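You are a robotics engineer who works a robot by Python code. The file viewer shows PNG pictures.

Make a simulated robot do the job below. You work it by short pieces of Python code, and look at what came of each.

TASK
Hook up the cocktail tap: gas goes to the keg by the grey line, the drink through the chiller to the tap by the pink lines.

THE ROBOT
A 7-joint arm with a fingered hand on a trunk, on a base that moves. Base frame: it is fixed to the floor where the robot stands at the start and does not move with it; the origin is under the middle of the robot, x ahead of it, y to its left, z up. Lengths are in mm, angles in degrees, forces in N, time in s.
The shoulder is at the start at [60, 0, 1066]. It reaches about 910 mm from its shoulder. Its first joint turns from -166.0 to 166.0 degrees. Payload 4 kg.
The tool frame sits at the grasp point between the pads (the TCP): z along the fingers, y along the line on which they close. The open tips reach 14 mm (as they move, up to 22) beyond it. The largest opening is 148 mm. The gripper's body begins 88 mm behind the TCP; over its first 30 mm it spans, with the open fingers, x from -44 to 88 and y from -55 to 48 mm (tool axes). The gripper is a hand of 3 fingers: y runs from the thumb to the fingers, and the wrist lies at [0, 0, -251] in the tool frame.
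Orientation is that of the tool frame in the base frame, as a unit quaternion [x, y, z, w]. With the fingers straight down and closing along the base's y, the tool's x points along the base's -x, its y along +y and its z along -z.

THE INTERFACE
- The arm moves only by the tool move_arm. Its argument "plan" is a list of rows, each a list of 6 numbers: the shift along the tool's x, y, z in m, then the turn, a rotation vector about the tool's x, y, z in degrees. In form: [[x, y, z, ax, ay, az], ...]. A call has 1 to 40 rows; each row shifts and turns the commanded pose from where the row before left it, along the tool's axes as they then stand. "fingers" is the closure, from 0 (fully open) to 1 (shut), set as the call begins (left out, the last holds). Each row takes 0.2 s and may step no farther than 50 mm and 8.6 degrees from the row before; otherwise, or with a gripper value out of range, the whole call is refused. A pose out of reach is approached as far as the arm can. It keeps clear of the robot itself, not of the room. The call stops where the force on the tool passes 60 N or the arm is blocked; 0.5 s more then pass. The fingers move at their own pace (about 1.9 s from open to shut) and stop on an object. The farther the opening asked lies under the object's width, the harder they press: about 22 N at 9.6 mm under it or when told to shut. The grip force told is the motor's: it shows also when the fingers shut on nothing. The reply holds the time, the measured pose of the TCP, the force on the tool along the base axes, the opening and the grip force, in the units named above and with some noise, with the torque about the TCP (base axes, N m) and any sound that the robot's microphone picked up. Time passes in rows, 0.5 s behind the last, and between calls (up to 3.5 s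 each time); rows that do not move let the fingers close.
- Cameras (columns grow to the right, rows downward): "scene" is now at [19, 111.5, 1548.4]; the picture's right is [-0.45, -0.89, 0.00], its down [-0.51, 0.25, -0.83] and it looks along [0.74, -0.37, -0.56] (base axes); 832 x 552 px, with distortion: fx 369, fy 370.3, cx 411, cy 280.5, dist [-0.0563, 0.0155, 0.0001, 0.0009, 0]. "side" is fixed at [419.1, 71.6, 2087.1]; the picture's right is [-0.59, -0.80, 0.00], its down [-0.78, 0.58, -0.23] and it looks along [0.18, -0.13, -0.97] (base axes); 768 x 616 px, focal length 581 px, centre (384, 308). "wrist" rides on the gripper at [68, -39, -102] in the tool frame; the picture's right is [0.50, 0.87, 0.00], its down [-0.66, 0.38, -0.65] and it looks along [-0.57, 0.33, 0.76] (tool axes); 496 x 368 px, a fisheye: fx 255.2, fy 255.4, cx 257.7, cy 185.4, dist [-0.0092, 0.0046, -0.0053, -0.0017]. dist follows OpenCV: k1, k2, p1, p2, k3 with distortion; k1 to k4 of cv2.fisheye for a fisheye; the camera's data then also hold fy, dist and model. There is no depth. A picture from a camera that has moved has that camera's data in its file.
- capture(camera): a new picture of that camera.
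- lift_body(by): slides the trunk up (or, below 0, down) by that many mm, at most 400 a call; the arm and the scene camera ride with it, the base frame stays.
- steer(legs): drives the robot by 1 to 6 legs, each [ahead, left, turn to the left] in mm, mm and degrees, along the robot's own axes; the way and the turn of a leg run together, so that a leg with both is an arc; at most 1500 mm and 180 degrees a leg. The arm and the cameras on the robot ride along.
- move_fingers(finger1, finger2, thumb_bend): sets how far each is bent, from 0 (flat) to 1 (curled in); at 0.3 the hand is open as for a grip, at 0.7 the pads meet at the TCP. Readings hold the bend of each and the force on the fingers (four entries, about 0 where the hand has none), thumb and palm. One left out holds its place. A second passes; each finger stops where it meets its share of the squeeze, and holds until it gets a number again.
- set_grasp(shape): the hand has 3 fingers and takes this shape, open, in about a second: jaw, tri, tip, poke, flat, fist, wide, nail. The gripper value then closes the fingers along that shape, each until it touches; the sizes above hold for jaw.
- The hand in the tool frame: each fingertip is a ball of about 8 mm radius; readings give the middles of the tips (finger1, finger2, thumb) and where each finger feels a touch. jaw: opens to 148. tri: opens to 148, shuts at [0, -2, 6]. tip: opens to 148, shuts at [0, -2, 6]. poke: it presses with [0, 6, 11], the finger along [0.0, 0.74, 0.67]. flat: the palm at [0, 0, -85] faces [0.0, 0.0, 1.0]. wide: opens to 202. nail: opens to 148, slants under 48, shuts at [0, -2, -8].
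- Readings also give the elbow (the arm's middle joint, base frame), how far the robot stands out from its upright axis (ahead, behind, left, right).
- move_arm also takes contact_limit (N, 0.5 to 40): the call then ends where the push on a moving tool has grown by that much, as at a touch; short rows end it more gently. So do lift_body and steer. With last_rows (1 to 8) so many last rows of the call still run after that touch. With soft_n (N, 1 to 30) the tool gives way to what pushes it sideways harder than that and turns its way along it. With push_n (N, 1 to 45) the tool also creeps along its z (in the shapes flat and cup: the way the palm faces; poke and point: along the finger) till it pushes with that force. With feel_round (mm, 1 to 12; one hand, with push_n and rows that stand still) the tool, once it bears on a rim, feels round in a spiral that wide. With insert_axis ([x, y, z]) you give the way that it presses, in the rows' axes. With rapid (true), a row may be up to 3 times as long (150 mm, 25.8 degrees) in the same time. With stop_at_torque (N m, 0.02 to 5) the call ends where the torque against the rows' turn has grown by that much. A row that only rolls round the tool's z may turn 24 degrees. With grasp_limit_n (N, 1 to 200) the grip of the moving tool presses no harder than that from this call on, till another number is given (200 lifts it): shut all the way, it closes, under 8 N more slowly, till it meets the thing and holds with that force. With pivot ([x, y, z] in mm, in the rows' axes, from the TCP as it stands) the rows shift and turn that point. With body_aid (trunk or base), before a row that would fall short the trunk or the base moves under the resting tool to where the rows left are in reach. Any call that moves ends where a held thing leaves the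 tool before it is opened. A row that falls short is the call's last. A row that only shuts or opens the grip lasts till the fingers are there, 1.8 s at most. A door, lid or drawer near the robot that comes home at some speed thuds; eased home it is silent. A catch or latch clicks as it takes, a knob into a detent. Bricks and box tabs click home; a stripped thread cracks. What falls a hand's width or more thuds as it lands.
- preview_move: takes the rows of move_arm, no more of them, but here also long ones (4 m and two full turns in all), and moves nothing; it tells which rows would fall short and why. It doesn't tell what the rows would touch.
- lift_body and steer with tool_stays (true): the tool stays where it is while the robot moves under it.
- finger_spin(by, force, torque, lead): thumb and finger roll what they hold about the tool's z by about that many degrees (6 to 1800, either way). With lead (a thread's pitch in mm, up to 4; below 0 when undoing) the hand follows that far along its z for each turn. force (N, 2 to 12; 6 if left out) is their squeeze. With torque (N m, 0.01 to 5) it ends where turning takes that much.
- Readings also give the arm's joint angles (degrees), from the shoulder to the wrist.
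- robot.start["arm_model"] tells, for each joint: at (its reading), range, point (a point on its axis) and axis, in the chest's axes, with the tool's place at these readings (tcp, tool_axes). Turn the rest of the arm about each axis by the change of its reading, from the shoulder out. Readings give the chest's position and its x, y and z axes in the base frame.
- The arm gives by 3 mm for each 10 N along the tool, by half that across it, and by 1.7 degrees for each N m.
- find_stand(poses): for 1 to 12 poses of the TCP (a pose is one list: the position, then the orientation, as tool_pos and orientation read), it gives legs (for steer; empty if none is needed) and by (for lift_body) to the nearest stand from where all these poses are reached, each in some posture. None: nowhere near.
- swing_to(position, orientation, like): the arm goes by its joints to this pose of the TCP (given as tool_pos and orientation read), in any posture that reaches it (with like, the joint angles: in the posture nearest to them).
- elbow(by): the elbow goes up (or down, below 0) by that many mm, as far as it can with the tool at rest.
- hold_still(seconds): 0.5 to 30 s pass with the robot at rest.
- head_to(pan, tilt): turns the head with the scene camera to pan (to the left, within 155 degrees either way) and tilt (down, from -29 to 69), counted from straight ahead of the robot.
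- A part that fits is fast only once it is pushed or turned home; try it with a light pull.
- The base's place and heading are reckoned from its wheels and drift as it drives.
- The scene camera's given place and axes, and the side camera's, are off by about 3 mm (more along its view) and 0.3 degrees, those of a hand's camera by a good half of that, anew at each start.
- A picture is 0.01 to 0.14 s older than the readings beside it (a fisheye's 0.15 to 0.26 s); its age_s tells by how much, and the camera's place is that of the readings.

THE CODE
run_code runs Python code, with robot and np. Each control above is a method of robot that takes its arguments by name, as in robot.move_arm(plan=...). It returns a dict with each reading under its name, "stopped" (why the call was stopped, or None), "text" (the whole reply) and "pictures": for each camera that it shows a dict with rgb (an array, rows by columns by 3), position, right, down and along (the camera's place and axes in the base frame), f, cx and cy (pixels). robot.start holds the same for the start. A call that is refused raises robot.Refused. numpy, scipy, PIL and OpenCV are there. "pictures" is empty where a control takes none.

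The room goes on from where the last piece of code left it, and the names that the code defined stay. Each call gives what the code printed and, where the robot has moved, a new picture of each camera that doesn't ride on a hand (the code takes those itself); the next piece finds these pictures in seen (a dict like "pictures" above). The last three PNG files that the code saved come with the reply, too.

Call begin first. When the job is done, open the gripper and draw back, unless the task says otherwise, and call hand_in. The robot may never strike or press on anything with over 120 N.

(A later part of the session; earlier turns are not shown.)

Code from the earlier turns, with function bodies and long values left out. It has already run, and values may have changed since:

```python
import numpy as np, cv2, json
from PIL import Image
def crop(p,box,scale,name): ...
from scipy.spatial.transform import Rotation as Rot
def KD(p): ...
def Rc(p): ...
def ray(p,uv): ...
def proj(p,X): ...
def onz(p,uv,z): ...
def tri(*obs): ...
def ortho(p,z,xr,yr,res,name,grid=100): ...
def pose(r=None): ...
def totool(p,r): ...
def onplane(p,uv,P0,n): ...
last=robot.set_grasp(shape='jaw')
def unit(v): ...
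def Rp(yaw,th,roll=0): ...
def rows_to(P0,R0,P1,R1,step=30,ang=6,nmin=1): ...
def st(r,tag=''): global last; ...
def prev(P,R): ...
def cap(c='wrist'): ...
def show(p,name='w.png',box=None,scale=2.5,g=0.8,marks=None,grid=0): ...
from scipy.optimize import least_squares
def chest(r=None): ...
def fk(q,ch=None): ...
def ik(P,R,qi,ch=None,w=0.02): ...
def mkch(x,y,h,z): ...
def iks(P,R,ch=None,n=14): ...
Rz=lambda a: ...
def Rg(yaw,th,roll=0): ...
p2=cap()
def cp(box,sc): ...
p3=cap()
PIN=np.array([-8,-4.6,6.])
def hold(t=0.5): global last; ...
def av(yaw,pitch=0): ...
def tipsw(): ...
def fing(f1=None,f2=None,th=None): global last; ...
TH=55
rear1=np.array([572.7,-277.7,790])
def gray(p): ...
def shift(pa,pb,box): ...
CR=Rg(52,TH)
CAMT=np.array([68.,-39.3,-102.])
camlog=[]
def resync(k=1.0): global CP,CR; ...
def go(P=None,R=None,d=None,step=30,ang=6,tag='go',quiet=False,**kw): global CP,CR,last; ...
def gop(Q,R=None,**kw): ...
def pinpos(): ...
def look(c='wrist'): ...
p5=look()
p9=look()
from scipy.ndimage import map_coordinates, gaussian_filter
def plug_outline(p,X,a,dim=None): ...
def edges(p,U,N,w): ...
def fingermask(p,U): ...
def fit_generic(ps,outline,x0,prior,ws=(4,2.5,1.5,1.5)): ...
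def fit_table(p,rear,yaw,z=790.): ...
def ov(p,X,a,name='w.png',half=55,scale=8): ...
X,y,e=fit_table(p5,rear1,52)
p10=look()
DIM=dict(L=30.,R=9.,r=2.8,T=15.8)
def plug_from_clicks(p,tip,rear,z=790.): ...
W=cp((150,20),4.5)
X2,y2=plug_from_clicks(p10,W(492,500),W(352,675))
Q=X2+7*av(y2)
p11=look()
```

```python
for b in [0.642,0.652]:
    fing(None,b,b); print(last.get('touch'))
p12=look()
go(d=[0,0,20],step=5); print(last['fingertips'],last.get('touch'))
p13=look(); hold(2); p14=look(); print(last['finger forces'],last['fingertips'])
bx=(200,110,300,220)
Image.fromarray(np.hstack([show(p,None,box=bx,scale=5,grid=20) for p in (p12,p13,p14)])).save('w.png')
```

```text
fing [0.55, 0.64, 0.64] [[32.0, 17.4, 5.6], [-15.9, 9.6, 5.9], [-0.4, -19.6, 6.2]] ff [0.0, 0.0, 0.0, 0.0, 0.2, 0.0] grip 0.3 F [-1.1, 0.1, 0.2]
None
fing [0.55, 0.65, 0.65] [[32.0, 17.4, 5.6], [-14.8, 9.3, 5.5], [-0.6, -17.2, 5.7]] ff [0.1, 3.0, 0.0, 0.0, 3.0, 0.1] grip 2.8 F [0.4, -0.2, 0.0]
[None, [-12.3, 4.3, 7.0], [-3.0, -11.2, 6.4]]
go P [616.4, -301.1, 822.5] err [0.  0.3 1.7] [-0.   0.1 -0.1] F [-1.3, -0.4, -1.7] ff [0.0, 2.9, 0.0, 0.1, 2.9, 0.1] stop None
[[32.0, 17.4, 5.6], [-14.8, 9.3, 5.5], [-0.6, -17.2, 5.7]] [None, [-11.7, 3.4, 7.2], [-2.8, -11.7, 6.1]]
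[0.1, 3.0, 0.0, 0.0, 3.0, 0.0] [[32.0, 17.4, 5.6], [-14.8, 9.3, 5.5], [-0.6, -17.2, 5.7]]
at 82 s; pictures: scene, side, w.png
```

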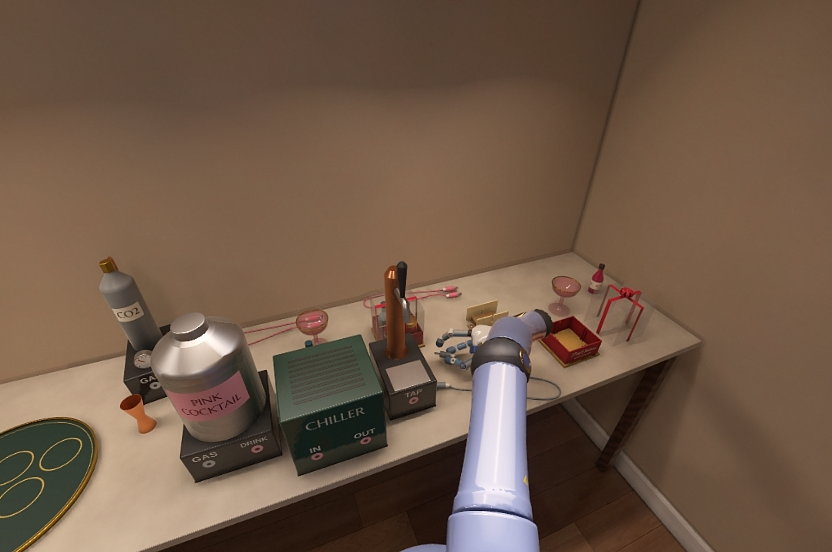

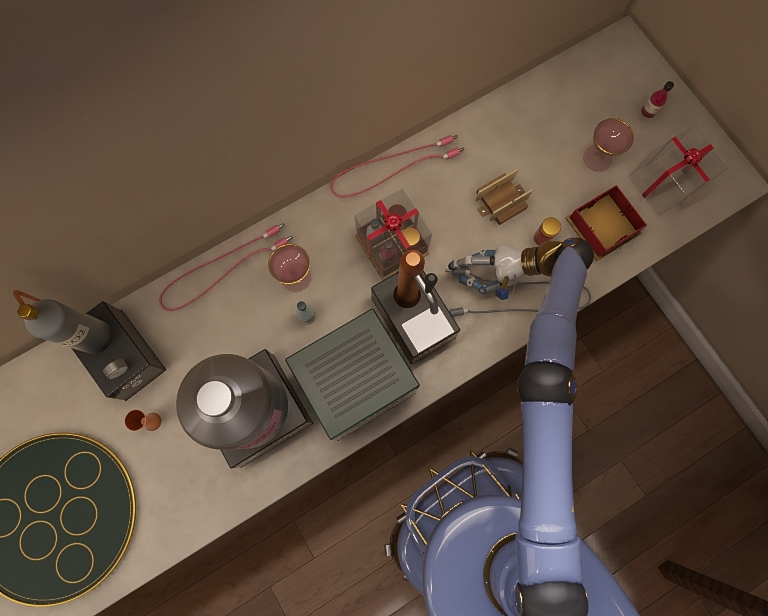

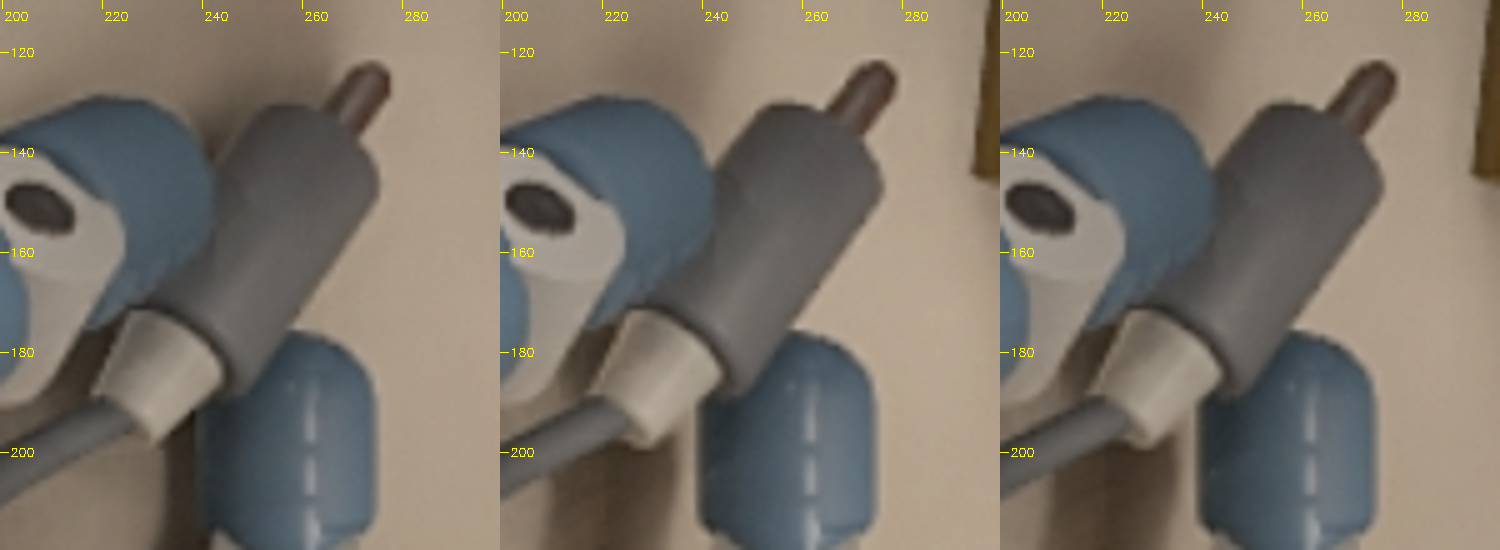

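```python
go(d=[0,0,-12],step=5)
ps=[]
for b in [0.657,0.662,0.666]:
    fing(None,b,b); print(last.get('touch')); ps.append(look())
    if max(last['finger forces'])>7.5: break
hold(3); ps.append(look()); print(last['finger forces'],last['fingertips'])
Image.fromarray(np.hstack([show(p,None,box=bx,scale=3.8,grid=20) for p in ps])).save('w.png')
```

```text
go P [618.2, -301.8, 809.2] err [ 1.8 -0.4  0.4] [-0.1 -0.   0.1] F [-0.3, 0.2, 0.2] ff [0.0, 3.0, 0.1, 0.0, 3.0, 0.0] stop None
fing [0.55, 0.65, 0.64] [[32.0, 17.4, 5.6], [-16.0, 9.0, 4.8], [-0.3, -18.2, 5.5]] ff [0.0, 2.0, 0.0, 0.1, 2.1, 0.0] grip 1.9 F [0.3, -0.4, -0.2]
[None, [-13.1, 2.8, 5.7], [-4.3, -11.3, 4.9]]
fing [0.55, 0.65, 0.65] [[32.0, 17.4, 5.6], [-12.9, 10.4, 6.9], [-0.4, -15.6, 6.0]] ff [0.0, 6.6, 0.0, 0.0, 6.9, 0.0] grip 6.9 F [0.2, 1.2, -0.8]
[None, [-11.5, 3.6, 8.3], [-3.0, -11.6, 6.1]]
fing [0.55, 0.64, 0.65] [[32.0, 17.4, 5.6], [-18.2, 6.5, 5.3], [-0.2, -16.5, 5.1]] ff [0.0, 5.0, 0.1, 0.1, 5.1, 0.0] grip 5.1 F [0.3, -0.5, -0.4]
[None, [-14.7, 2.2, 7.7], [-4.5, -11.7, 6.1]]
[0.0, 5.0, 0.1, 0.1, 5.1, 0.0] [[32.0, 17.4, 5.6], [-18.2, 6.5, 5.3], [-0.2, -16.5, 5.1]]
at 93 s; pictures: scene, side, w.png
```

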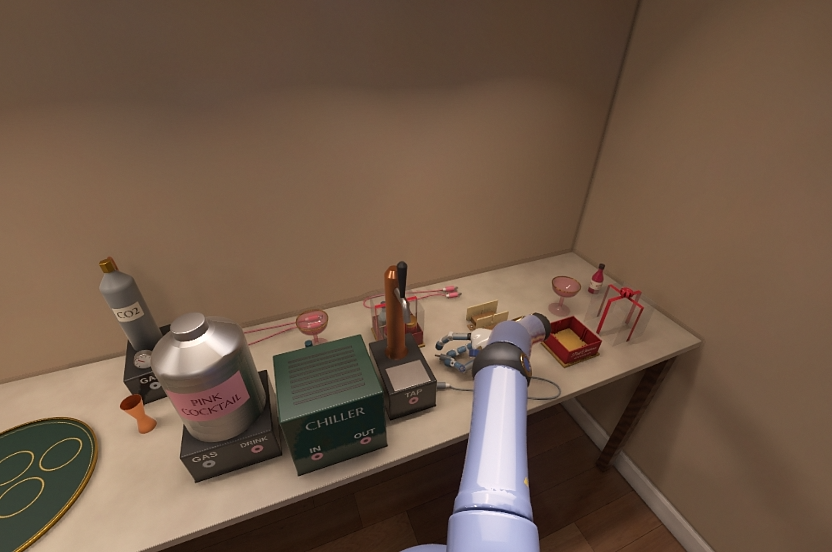

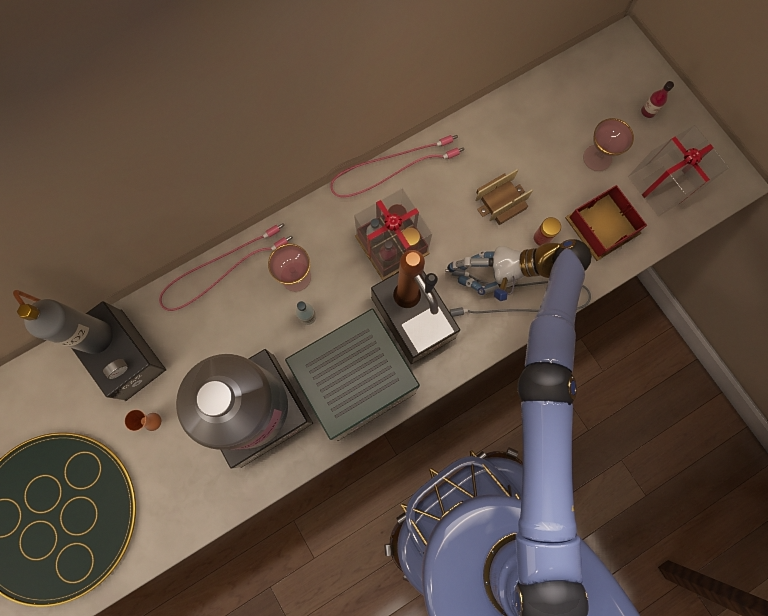

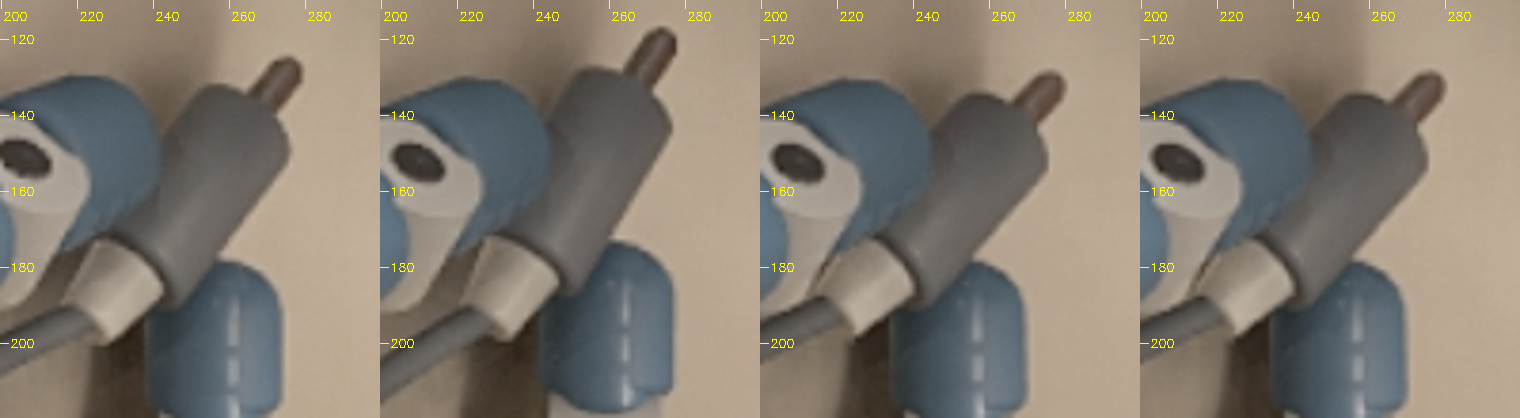

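```python
ims=[]
for pan in [60,140,-140]:
    robot.head_to(pan=pan,tilt=40); ims.append(show(look('scene'),None,scale=0.9))
robot.head_to(pan=-26,tilt=25); ims.append(show(look('scene'),None,scale=0.9))
Image.fromarray(np.vstack([np.hstack(ims[:2]),np.hstack(ims[2:])])).save('a.png')
print(last['finger forces'])
```

```text
[0.1, 5.1, 0.1, 0.1, 5.1, 0.0]
at 105 s; pictures: scene, side, a.png
```

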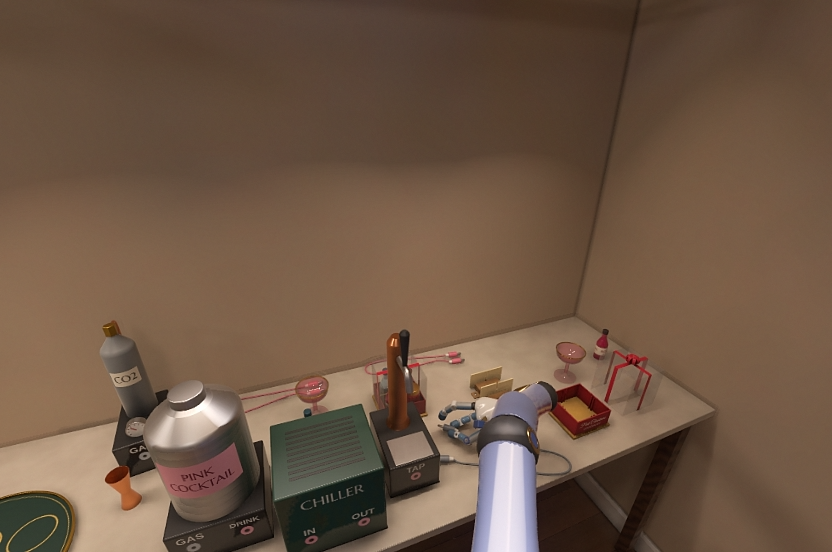

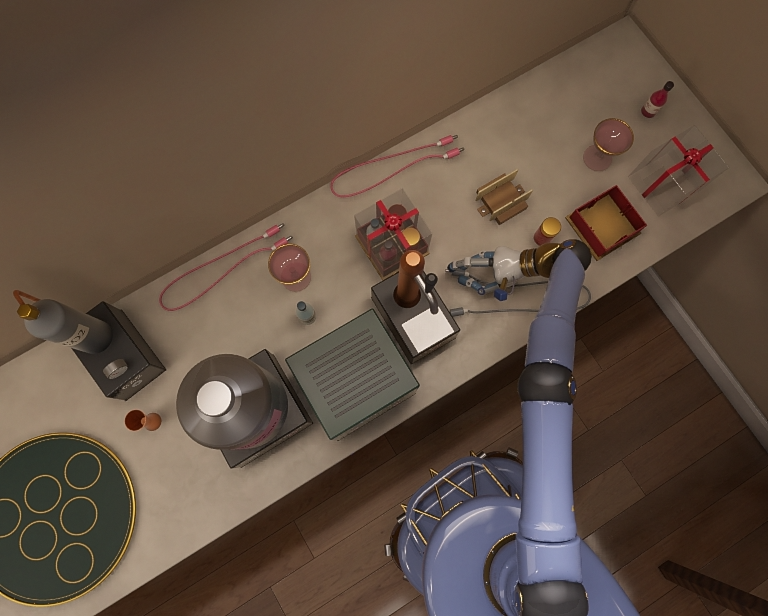

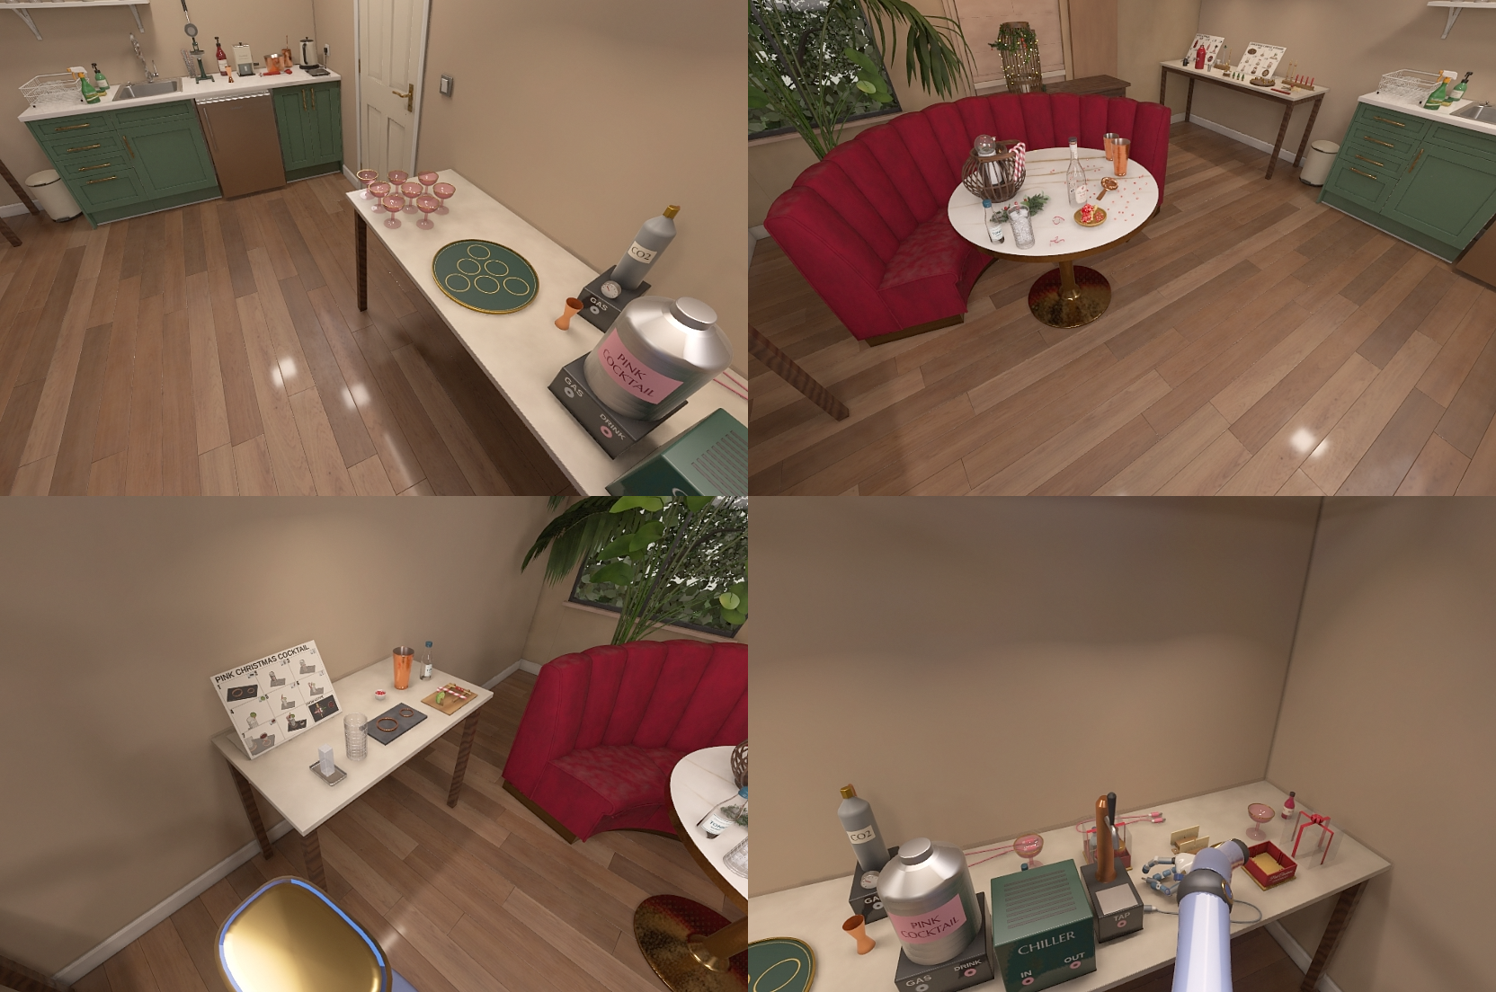

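```python
_po=plug_outline
DIM.update(b0=6.8,b1=4.8,bl=9.5,s0=0.)
def plug_outline(p,X,a,dim=None):
    d=dim or DIM; P,N=_po(p,X,a,d)
    o=np.array(p['position']); v=X-o; n=unit(np.cross(a,v)); m=np.cross(n,a)
    if m@v<0: m=-m
    pts=[];nr=[]
    for an in np.radians([-50,-35,-20,-7,7,20,35,50]):
        e=-m*np.cos(an)+n*np.sin(an)
        pts.append(X+a*d['s0']+d['b0']*e); nr.append(unit(e+a))
    for an in np.radians([-50,-30,-10,10,30,50]):
        e=-m*np.cos(an)+n*np.sin(an)
        pts.append(X-a*d['bl']+d['b1']*e); nr.append(unit(e+a))
    return np.vstack([P,pts]),np.vstack([N,nr])
for p,X0,y0 in ((p5,[572.5,-278.6],51),(p10,X2[:2],y2),(p11,X2[:2]+[-1,0],y2),(p2,[573.3,-276.8],52)):
    x,e=fit_generic([p],lambda p,x:plug_outline(p,np.r_[x[:2],790],av(x[2]),dict(L=30,R=x[3],r=2.8,T=x[4],b0=x[5],s0=x[6],b1=x[7],bl=x[8])),[X0[0],X0[1],y0,9,15.8,6.8,0,4.8,9.5],lambda x:[0.1*(x[5]-6.8),0.1*(x[7]-4.8)]); print(x.round(2).tolist(),e)
    if p is p11: xx=x
ov(p11,np.r_[xx[:2],790],av(xx[2]))
```

```text
[572.55, -278.63, 51.1, 8.93, 15.84, 6.0, -0.32, 3.83, 10.37] 0.017627927743109457
[611.65, -306.36, 50.11, 8.97, 15.76, 5.92, -0.61, 3.82, 10.52] 0.03973528900607247
[609.5, -307.2, 49.07, 8.92, 15.82, 5.94, -0.25, 1.26, 3.49] 0.01751852431868941
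[573.27, -276.86, 51.7, 8.98, 15.49, 5.11, 0.16, 4.1, 10.25] 0.01890724674183493
at 105 s; pictures: w.png
```

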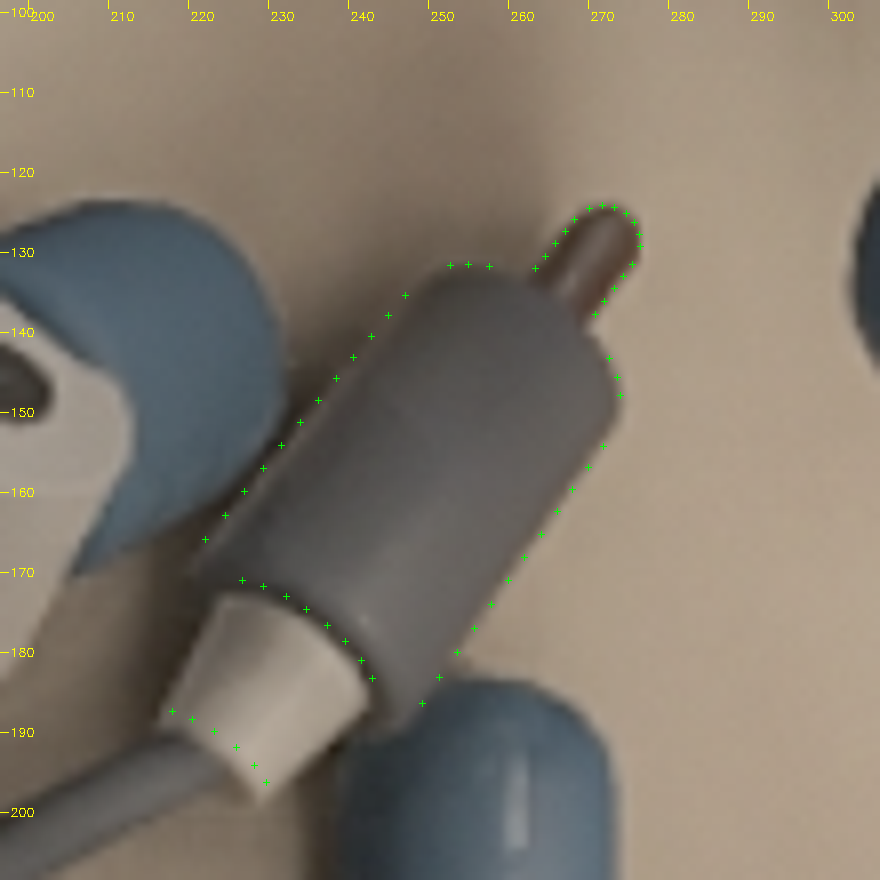

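```python
DIM.update(R=8.95,b0=5.95,s0=-0.3,b1=3.85,bl=10.4)
def yp(a): return np.degrees([np.arctan2(a[1],a[0]),np.arcsin(a[2])])
def fit_free(p,X,a,wp=0.0):
    y0=yp(a); x0=np.r_[X,y0]
    x,e=fit_generic([p],lambda p,x:plug_outline(p,x[:3],av(x[3],x[4])),x0,lambda x:np.r_[0.01*(x[:3]-X),wp*(x[3:]-y0)],ws=(5,3,2,1.5,1.5))
    return x[:3],av(x[3],x[4]),e
for p,X0,y0 in ((p5,[572.5,-278.6,790],51),(p10,X2,y2),(p11,[609.5,-307.2,790],49),(p12,[609.5,-307.2,790],49)):
    X,a,e=fit_free(p,np.array(X0),av(y0)); print(X,yp(a),round(e,3))
# hand-camera model, fixed in the tool frame
print(np.array(camlog).mean(0),np.array(camlog).std(0),len(camlog))
RCT=np.array([[0.5,0.866,0],[-0.6551,0.3783,-0.654],[-0.5664,0.327,0.7565]]).T
def intool(p):
    q={k:v for k,v in p.items()}; q['position']=CAMT.copy(); q['right'],q['down'],q['along']=RCT.T; return q
RG0=Rg(0,TH)   # nominal frame: plug along +x, level
def ing(p):   # camera expressed in the nominal pinch frame (origin at pinch point)
    q={k:v for k,v in p.items()}; q['position']=RG0@(CAMT-PIN); q['right'],q['down'],q['along']=(RG0@RCT).T; return q
for p in (p11,p12,p13,p14,ps[0],ps[1],ps[2],ps[3]):
    X,a,e=fit_free(ing(p),np.array([-8,0,0.]),av(0)); print('hand',X,yp(a),round(e,3),'tip',X+43*a)
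ov(ing(p),X,a)
```

```text
[ 572.7 -278.6  789.8] [51.2  0.1] 0.014
[ 611.6 -306.5  789.8] [50.3  0.4] 0.025
[ 610.2 -307.1  789.3] [49.2  0.2] 0.01
[ 612.3 -305.3  789. ] [50.8  1.3] 0.024
[  68.7  -38.4 -102.9] [0.9 0.8 0.9] 14
hand [-6.7  0.1 -2.5] [-1.1  0.2] 0.012 tip [36.3 -0.7 -2.4]
hand [-5.3 -0.5 -2.7] [0.4 1.2] 0.011 tip [37.7 -0.1 -1.8]
hand [-5.1 -0.7 -3.1] [0.6 2.8] 0.011 tip [37.9 -0.3 -1.1]
hand [-5.  -0.8 -3.2] [0.7 2.9] 0.01 tip [37.9 -0.3 -1. ]
hand [-6.  -0.7 -3.2] [-1.1  3. ] 0.022 tip [36.9 -1.5 -1. ]
hand [-3.8 -1.7 -2.9] [6.1 3.1] 0.023 tip [38.9  2.8 -0.6]
hand [-5.2 -1.3 -6.1] [-4.9  4.3] 0.014 tip [37.6 -5.  -2.8]
hand [-5.1 -1.4 -6.2] [-4.8  4.4] 0.026 tip [37.7 -5.  -2.9]
at 105 s; pictures: w.png
```

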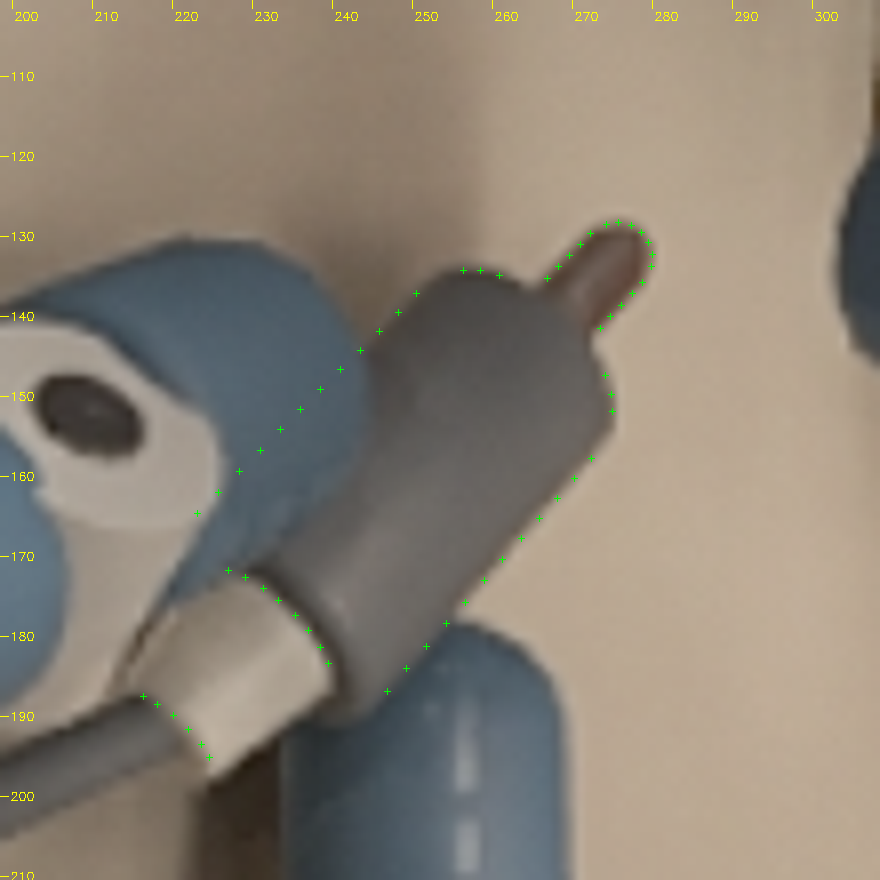

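```python
print(np.array(camlog).mean(0))
CAMT=np.array([68.4,-38.8,-102.5])
def inhand(p=None,X0=None,a0=None,name='w.png'):
    global HX,HA
    p=p or look(); q=ing(p)
    X,a,e=fit_free(q,np.array([-6,0,-2.]) if X0 is None else X0,av(0) if a0 is None else a0)
    print('in hand: rear',X,'yaw,pitch',yp(a),'tip',X+43*a,'res',round(e,3),'ff',last['finger forces'])
    if name: ov(q,X,a,name)
    HX,HA=X,a; return X,a
def G2W(X,a):  # pinch frame -> world, by the tracked pose
    M=CR@RG0.T; return pinpos()+M@X,M@a
go(d=[0,0,-7],step=1,contact_limit=1.5)
fing(None,0.61,0.61)
go(d=[0,0,3])
X,a=inhand(X0=np.array([-5,-1,-6.]),a0=av(-5)); print(G2W(X,a))
```

```text
[  68.7  -38.4 -102.9]
go P [617.0, -300.1, 804.0] err [0.6 1.3 2.2] [-0.1 -0.   0.1] F [0.7, -0.1, -0.5] ff [0.0, 5.1, 0.0, 0.1, 5.0, 0.1] stop None
fing [0.55, 0.61, 0.61] [[32.0, 17.4, 5.6], [-20.8, 12.5, 6.6], [-0.1, -23.9, 6.2]] ff [0.0, 0.0, 0.1, 0.1, 0.1, 0.1] grip 0.2 F [-0.3, 0.4, -0.1]
go P [617.4, -300.9, 805.4] err [1.  0.5 0.6] [-0.1 -0.   0.1] F [0.1, -0.4, -0.7] ff [0.0, 0.0, 0.0, 0.1, 0.0, 0.0] stop None
in hand: rear [-5.3  1.1 -6.8] yaw,pitch [-2.5 14.6] tip [36.3 -0.7  4.1] res 0.062 ff [0.0, 0.1, 0.0, 0.0, 0.0, 0.0]
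(array([ 612., -305.,  787.]), array([0.6, 0.7, 0.3]))
at 110 s; pictures: scene, side, w.png
```

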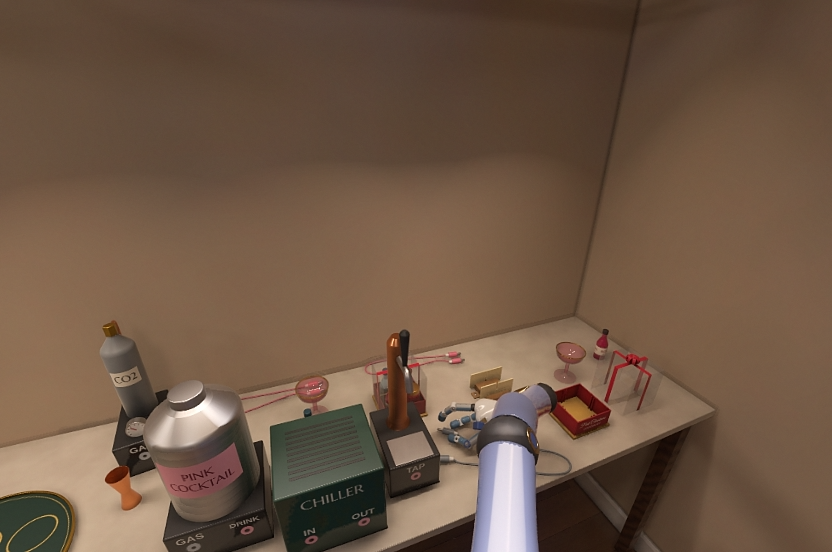

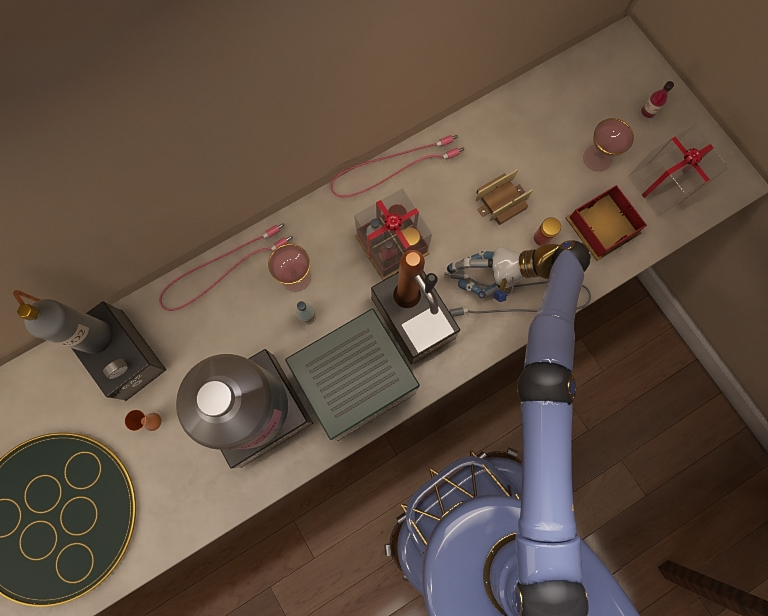

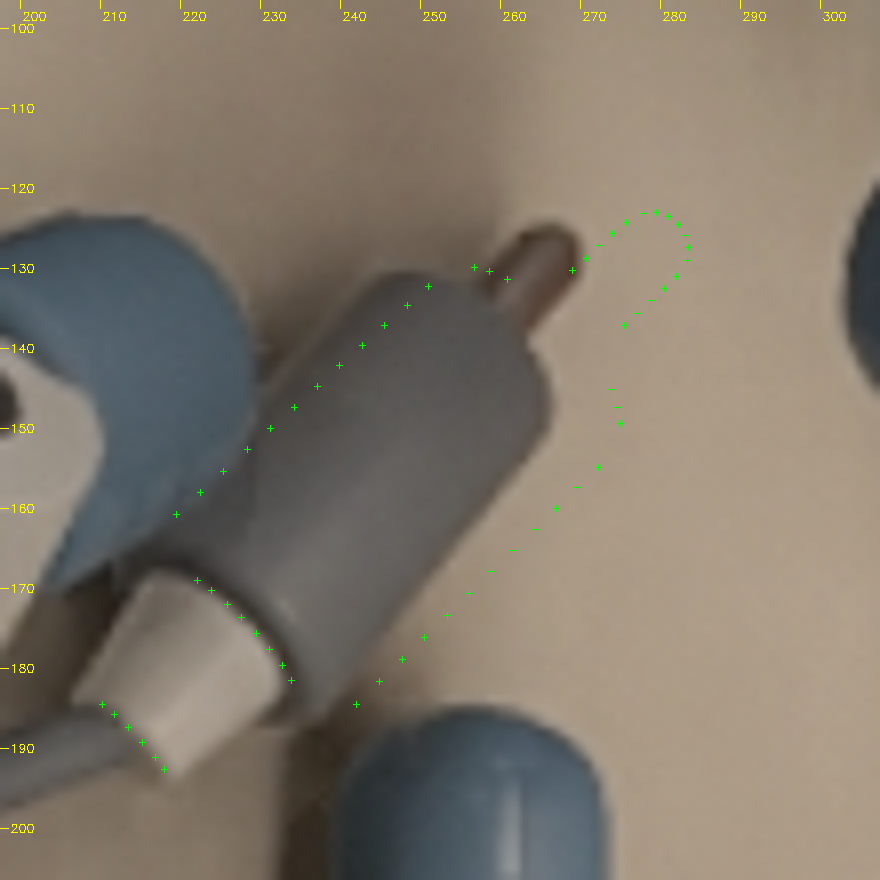

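```python
def score(p,P,Nn,h=1.0):
    if 'sm' not in p: p['sm']=gaussian_filter(np.sqrt(p['rgb'].astype(float)+5),(0.5,0.5,0))
    U=proj(p,P); N=proj(p,P+0.3*Nn)-U; N/=np.linalg.norm(N,axis=1)[:,None]
    return score2(p,U,N,h)
def score2(p,U,N,h):
    S=np.concatenate([U+h*N,U-h*N]); V=np.stack([map_coordinates(p['sm'][...,c],[S[:,1],S[:,0]],order=1,mode='nearest') for c in range(3)],-1)
    g=np.linalg.norm(V[:len(U)]-V[len(U):],axis=1)*~(fingermask(p,U-1.5*N))
    return np.mean(np.sqrt(np.minimum(g,3)))
def fit_search(p,X,a,rng=12,wp=0.0,top=4):
    P,Nn=plug_outline(p,X,a); score(p,P,Nn); U=proj(p,P); N=proj(p,P+0.3*Nn)-U; N/=np.linalg.norm(N,axis=1)[:,None]
    c=proj(p,X+20*a); res=[]
    for an in np.radians(np.arange(-15,16,5)):
        M=np.array([[np.cos(an),-np.sin(an)],[np.sin(an),np.cos(an)]]); U2=(U-c)@M.T+c; N2=N@M.T
        for dx in range(-rng,rng+1,2):
            for dy in range(-rng,rng+1,2): res.append((score2(p,U2+[dx,dy],N2,1.5),an,dx,dy))
    res.sort(reverse=True); best=None
    for sc,an,dx,dy in res[:top]:
        o,d=ray(p,c+[dx,dy]); C=o+d*np.linalg.norm(X+20*a-o); a2=Rot.from_rotvec(d*an).apply(a)
        Xf,af,e=fit_free(p,C-20*a2,a2,wp); sc=score(p,*plug_outline(p,Xf,af),0.75)
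        if best is None or sc>best[3]: best=(Xf,af,e,sc)
    return best
def inhand(p=None,X0=None,a0=None,name='w.png'):
    global HX,HA
    p=p or look(); q=ing(p)
    X,a,e,sc=fit_search(q,np.array([-6,0,-2.]) if X0 is None else X0,av(0) if a0 is None else a0)
    print('in hand: rear',X,'yaw,pitch',yp(a),'tip',X+43*a,'res',round(e,3),'score',round(sc,2),'ff',last['finger forces'])
    if name: ov(q,X,a,name)
    HX,HA=X,a; return X,a
X,a=inhand(); Xw,aw=G2W(X,a); print(Xw,yp(aw))
```

```text
in hand: rear [-6.9  2.9 -6.4] yaw,pitch [-4.3  0.4] tip [36.  -0.3 -6.1] res 0.014 score 1.41 ff [0.1, 0.0, 0.0, 0.0, 0.0, 0.0]
[ 609.6 -305.1  787.3] [46.   0.6]
at 110 s; pictures: scene, side, w.png
```

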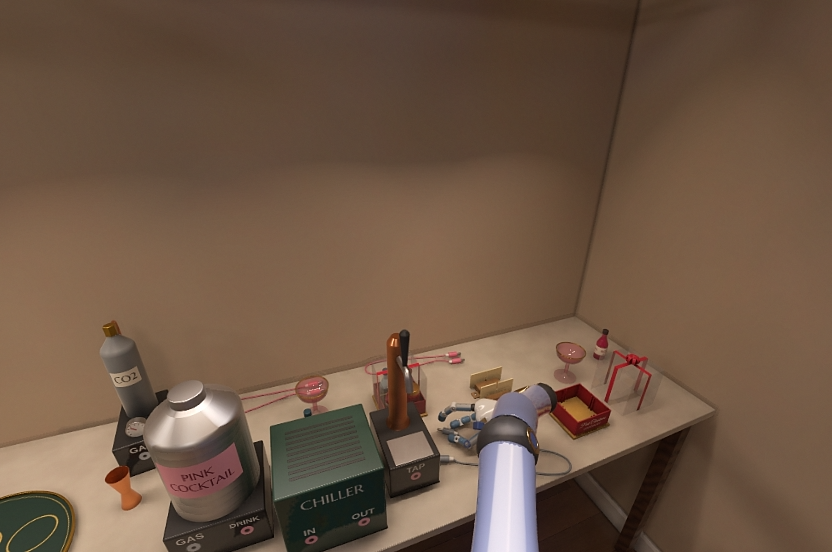

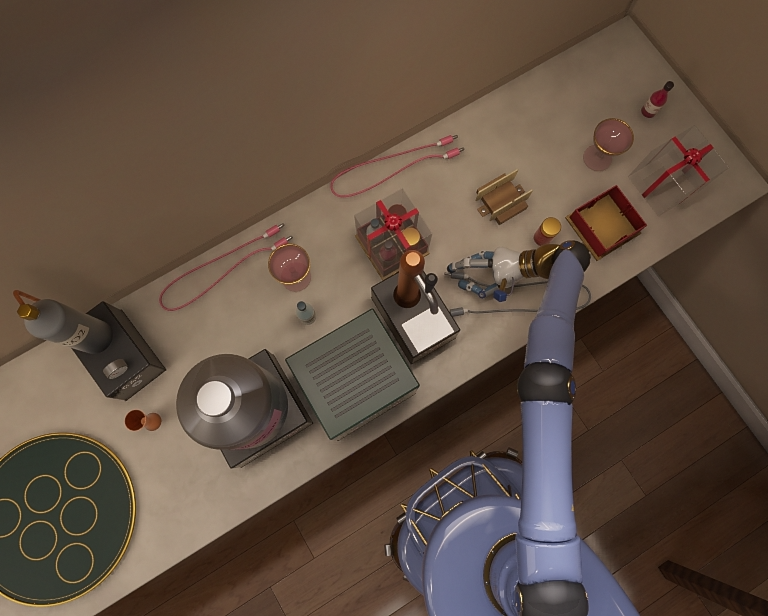

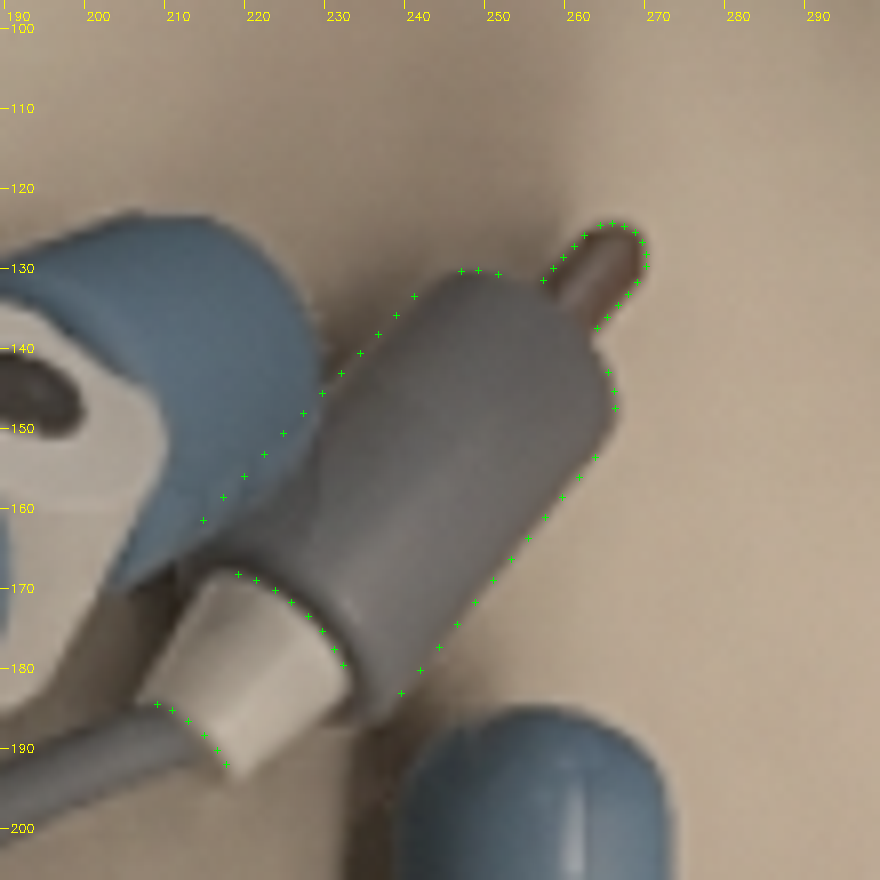

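```python
def pinch(Xw,yaw,b=0.66,s=8.5):
    Q=Xw+s*av(yaw)
    gop(Q+[0,0,5],Rg(yaw,TH),step=5,quiet=True)
    fing(None,0.634,0.634)
    r=go(d=[0,0,-9],step=0.8,contact_limit=3.0); print(last.get('touch'))
    inhand(name=None)
    fing(None,b,b); print(last.get('touch'))
    inhand(name=None)
pinch(Xw,46)
go(d=[0,0,15],step=4); inhand()
```

```text
fing [0.55, 0.63, 0.63] [[32.0, 17.4, 5.6], [-18.5, 10.0, 7.0], [-0.6, -21.0, 6.3]] ff [0.0, 0.0, 0.0, 0.0, 0.0, 0.1] grip 0.0 F [-0.1, -0.2, -0.7]
go P [616.5, -298.4, 801.3] err [0.8 0.3 7. ] [-0.2 -0.1 -0.1] F [1.6, 0.0, 2.9] ff [0.0, 0.0, 0.1, 0.0, 2.7, 0.0] stop stopped in row 8: the force on the tool changed by as much as was asked; the commanded pose now lies on the row's line, as far along as the tool got
[None, None, [-5.6, -23.2, 15.2]]
in hand: rear [-8.4  0.9 -1.7] yaw,pitch [0.1 0.6] tip [34.6  1.  -1.2] res 0.018 score 1.46 ff [0.0, 0.1, 0.0, 0.1, 3.0, 0.0]
fing [0.55, 0.68, 0.61] [[32.0, 17.4, 5.6], [-11.8, 5.2, 4.4], [-0.2, -22.9, 4.0]] ff [0.1, 4.8, 0.0, 0.0, 5.5, 0.1] grip 4.7 F [-0.1, -0.2, -0.2]
[None, [-10.0, -1.3, 4.6], [-2.2, -17.0, 6.3]]
in hand: rear [-10.3   3.3  -1.2] yaw,pitch [7.1 3. ] tip [32.3  8.6  1.1] res 0.029 score 1.35 ff [0.0, 4.8, 0.0, 0.0, 5.6, 0.0]
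go P [616.8, -297.8, 816.5] err [0.3 0.6 0.2] [-0.2  0.2  0. ] F [-0.3, 0.0, 0.1] ff [0.1, 4.7, 0.1, 0.0, 4.7, 0.1] stop None
in hand: rear [-9.8  2.9 -2. ] yaw,pitch [7.6 4. ] tip [32.7  8.5  1. ] res 0.028 score 1.44 ff [0.1, 4.7, 0.1, 0.1, 4.8, 0.1]
at 119 s; pictures: scene, side, w.png
```

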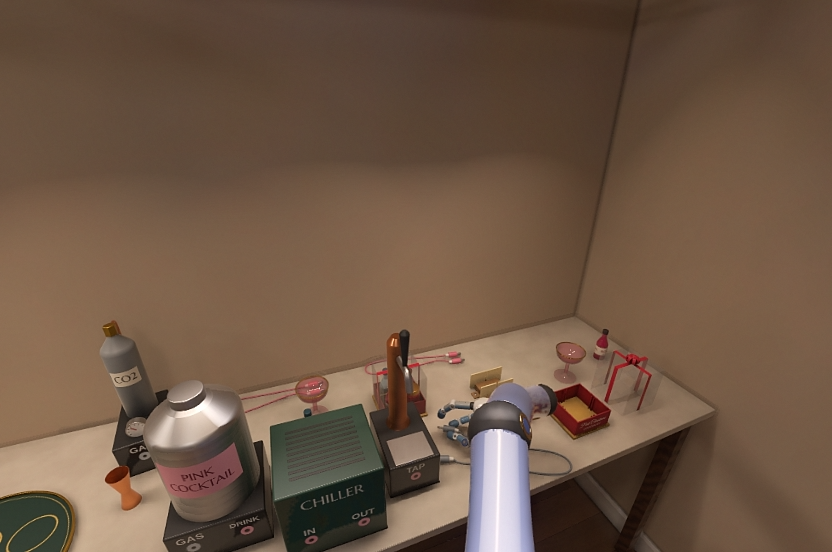

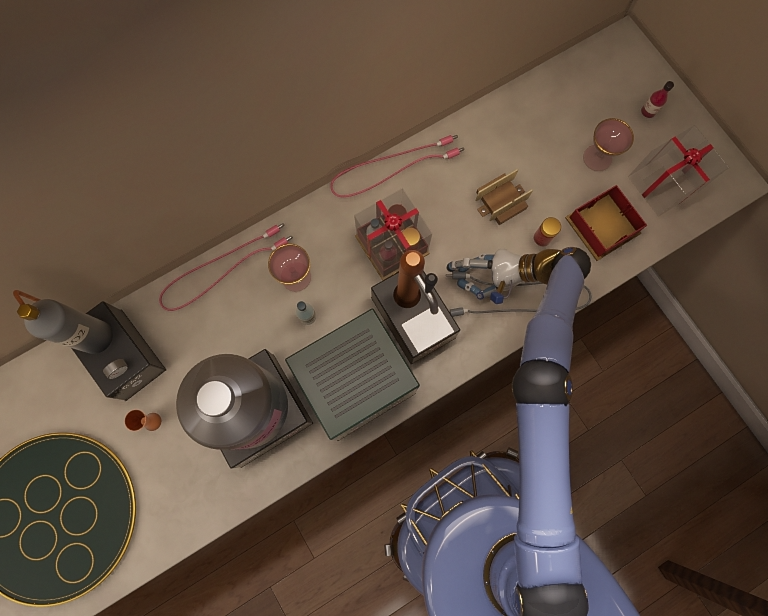

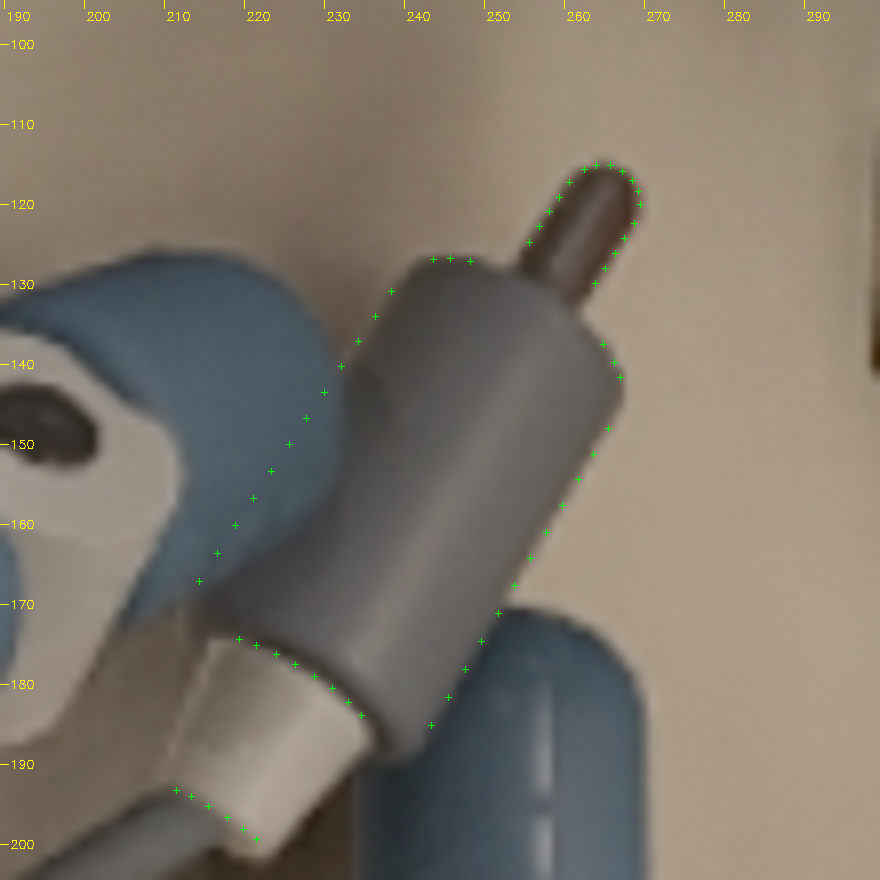

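```python
go(d=[0,0,-14.5],step=3)
fing(None,0.6,0.59)
go(d=[0,0,30],step=8)
fing(None,0.55,0.55); fing(1.0,None,None); fing(None,0.61,0.61)
go(d=[0,0,-20],step=8)
X,a=inhand(X0=np.array([-9,2,-12.]),a0=av(4)); Xw,aw=G2W(X,a); print(Xw,yp(aw))
show(look(),'a.png')
```

```text
go P [617.5, -297.7, 801.8] err [1.  0.7 0. ] [-0.1  0.2  0.1] F [-0.2, -0.5, 0.5] ff [0.0, 4.8, 0.1, 0.0, 5.0, 0.0] stop None
fing [0.55, 0.61, 0.59] [[32.0, 17.4, 5.6], [-21.7, 10.8, 5.1], [0.2, -25.4, 3.4]] ff [0.1, 5.5, 0.0, 0.0, 0.0, 0.0] grip 2.8 F [-0.7, -1.0, 6.0]
go P [617.2, -298.0, 832.7] err [0.7 0.4 0.9] [-0.   0.2 -0.2] F [0.9, 0.5, 0.2] ff [0.0, 0.0, 0.0, 0.0, 0.0, 0.0] stop None
fing [0.55, 0.55, 0.55] [[32.0, 17.4, 5.6], [-30.9, 18.0, 5.9], [-0.7, -36.1, 6.2]] ff [0.0, 0.0, 0.0, 0.1, 0.1, 0.0] grip 0.1 F [-0.3, -0.9, 0.8]
fing [0.92, 0.55, 0.39] [[-17.6, -10.4, -28.7], [-30.9, 18.0, 5.9], [-0.7, -36.1, 6.2]] ff [0.1, 0.1, 0.0, 0.0, 0.0, 0.0] grip 0.1 F [0.0, 0.0, -0.2]
fing [1.0, 0.61, 0.62] [[-17.6, -10.1, -45.8], [-22.3, 13.9, 6.2], [-0.3, -16.9, -2.1]] ff [0.0, 0.1, 0.1, 0.0, 0.0, 0.0] grip 0.0 F [-0.4, 0.2, 0.3]
go P [616.1, -299.4, 812.7] err [-0.4 -1.   0.9] [-0.1  0.1 -0.1] F [-0.7, -0.6, 0.0] ff [0.0, 0.0, 0.1, 0.1, 0.0, 0.0] stop None
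in hand: rear [-10.1   1.1 -13.3] yaw,pitch [4.5 1.7] tip [ 32.8   4.5 -12. ] res 0.04 score 1.17 ff [0.0, 0.0, 0.1, 0.0, 0.0, 0.1]
[ 608.5 -305.2  787.5] [50.4  1.6]
at 130 s; pictures: scene, side, w.png, a.png
```

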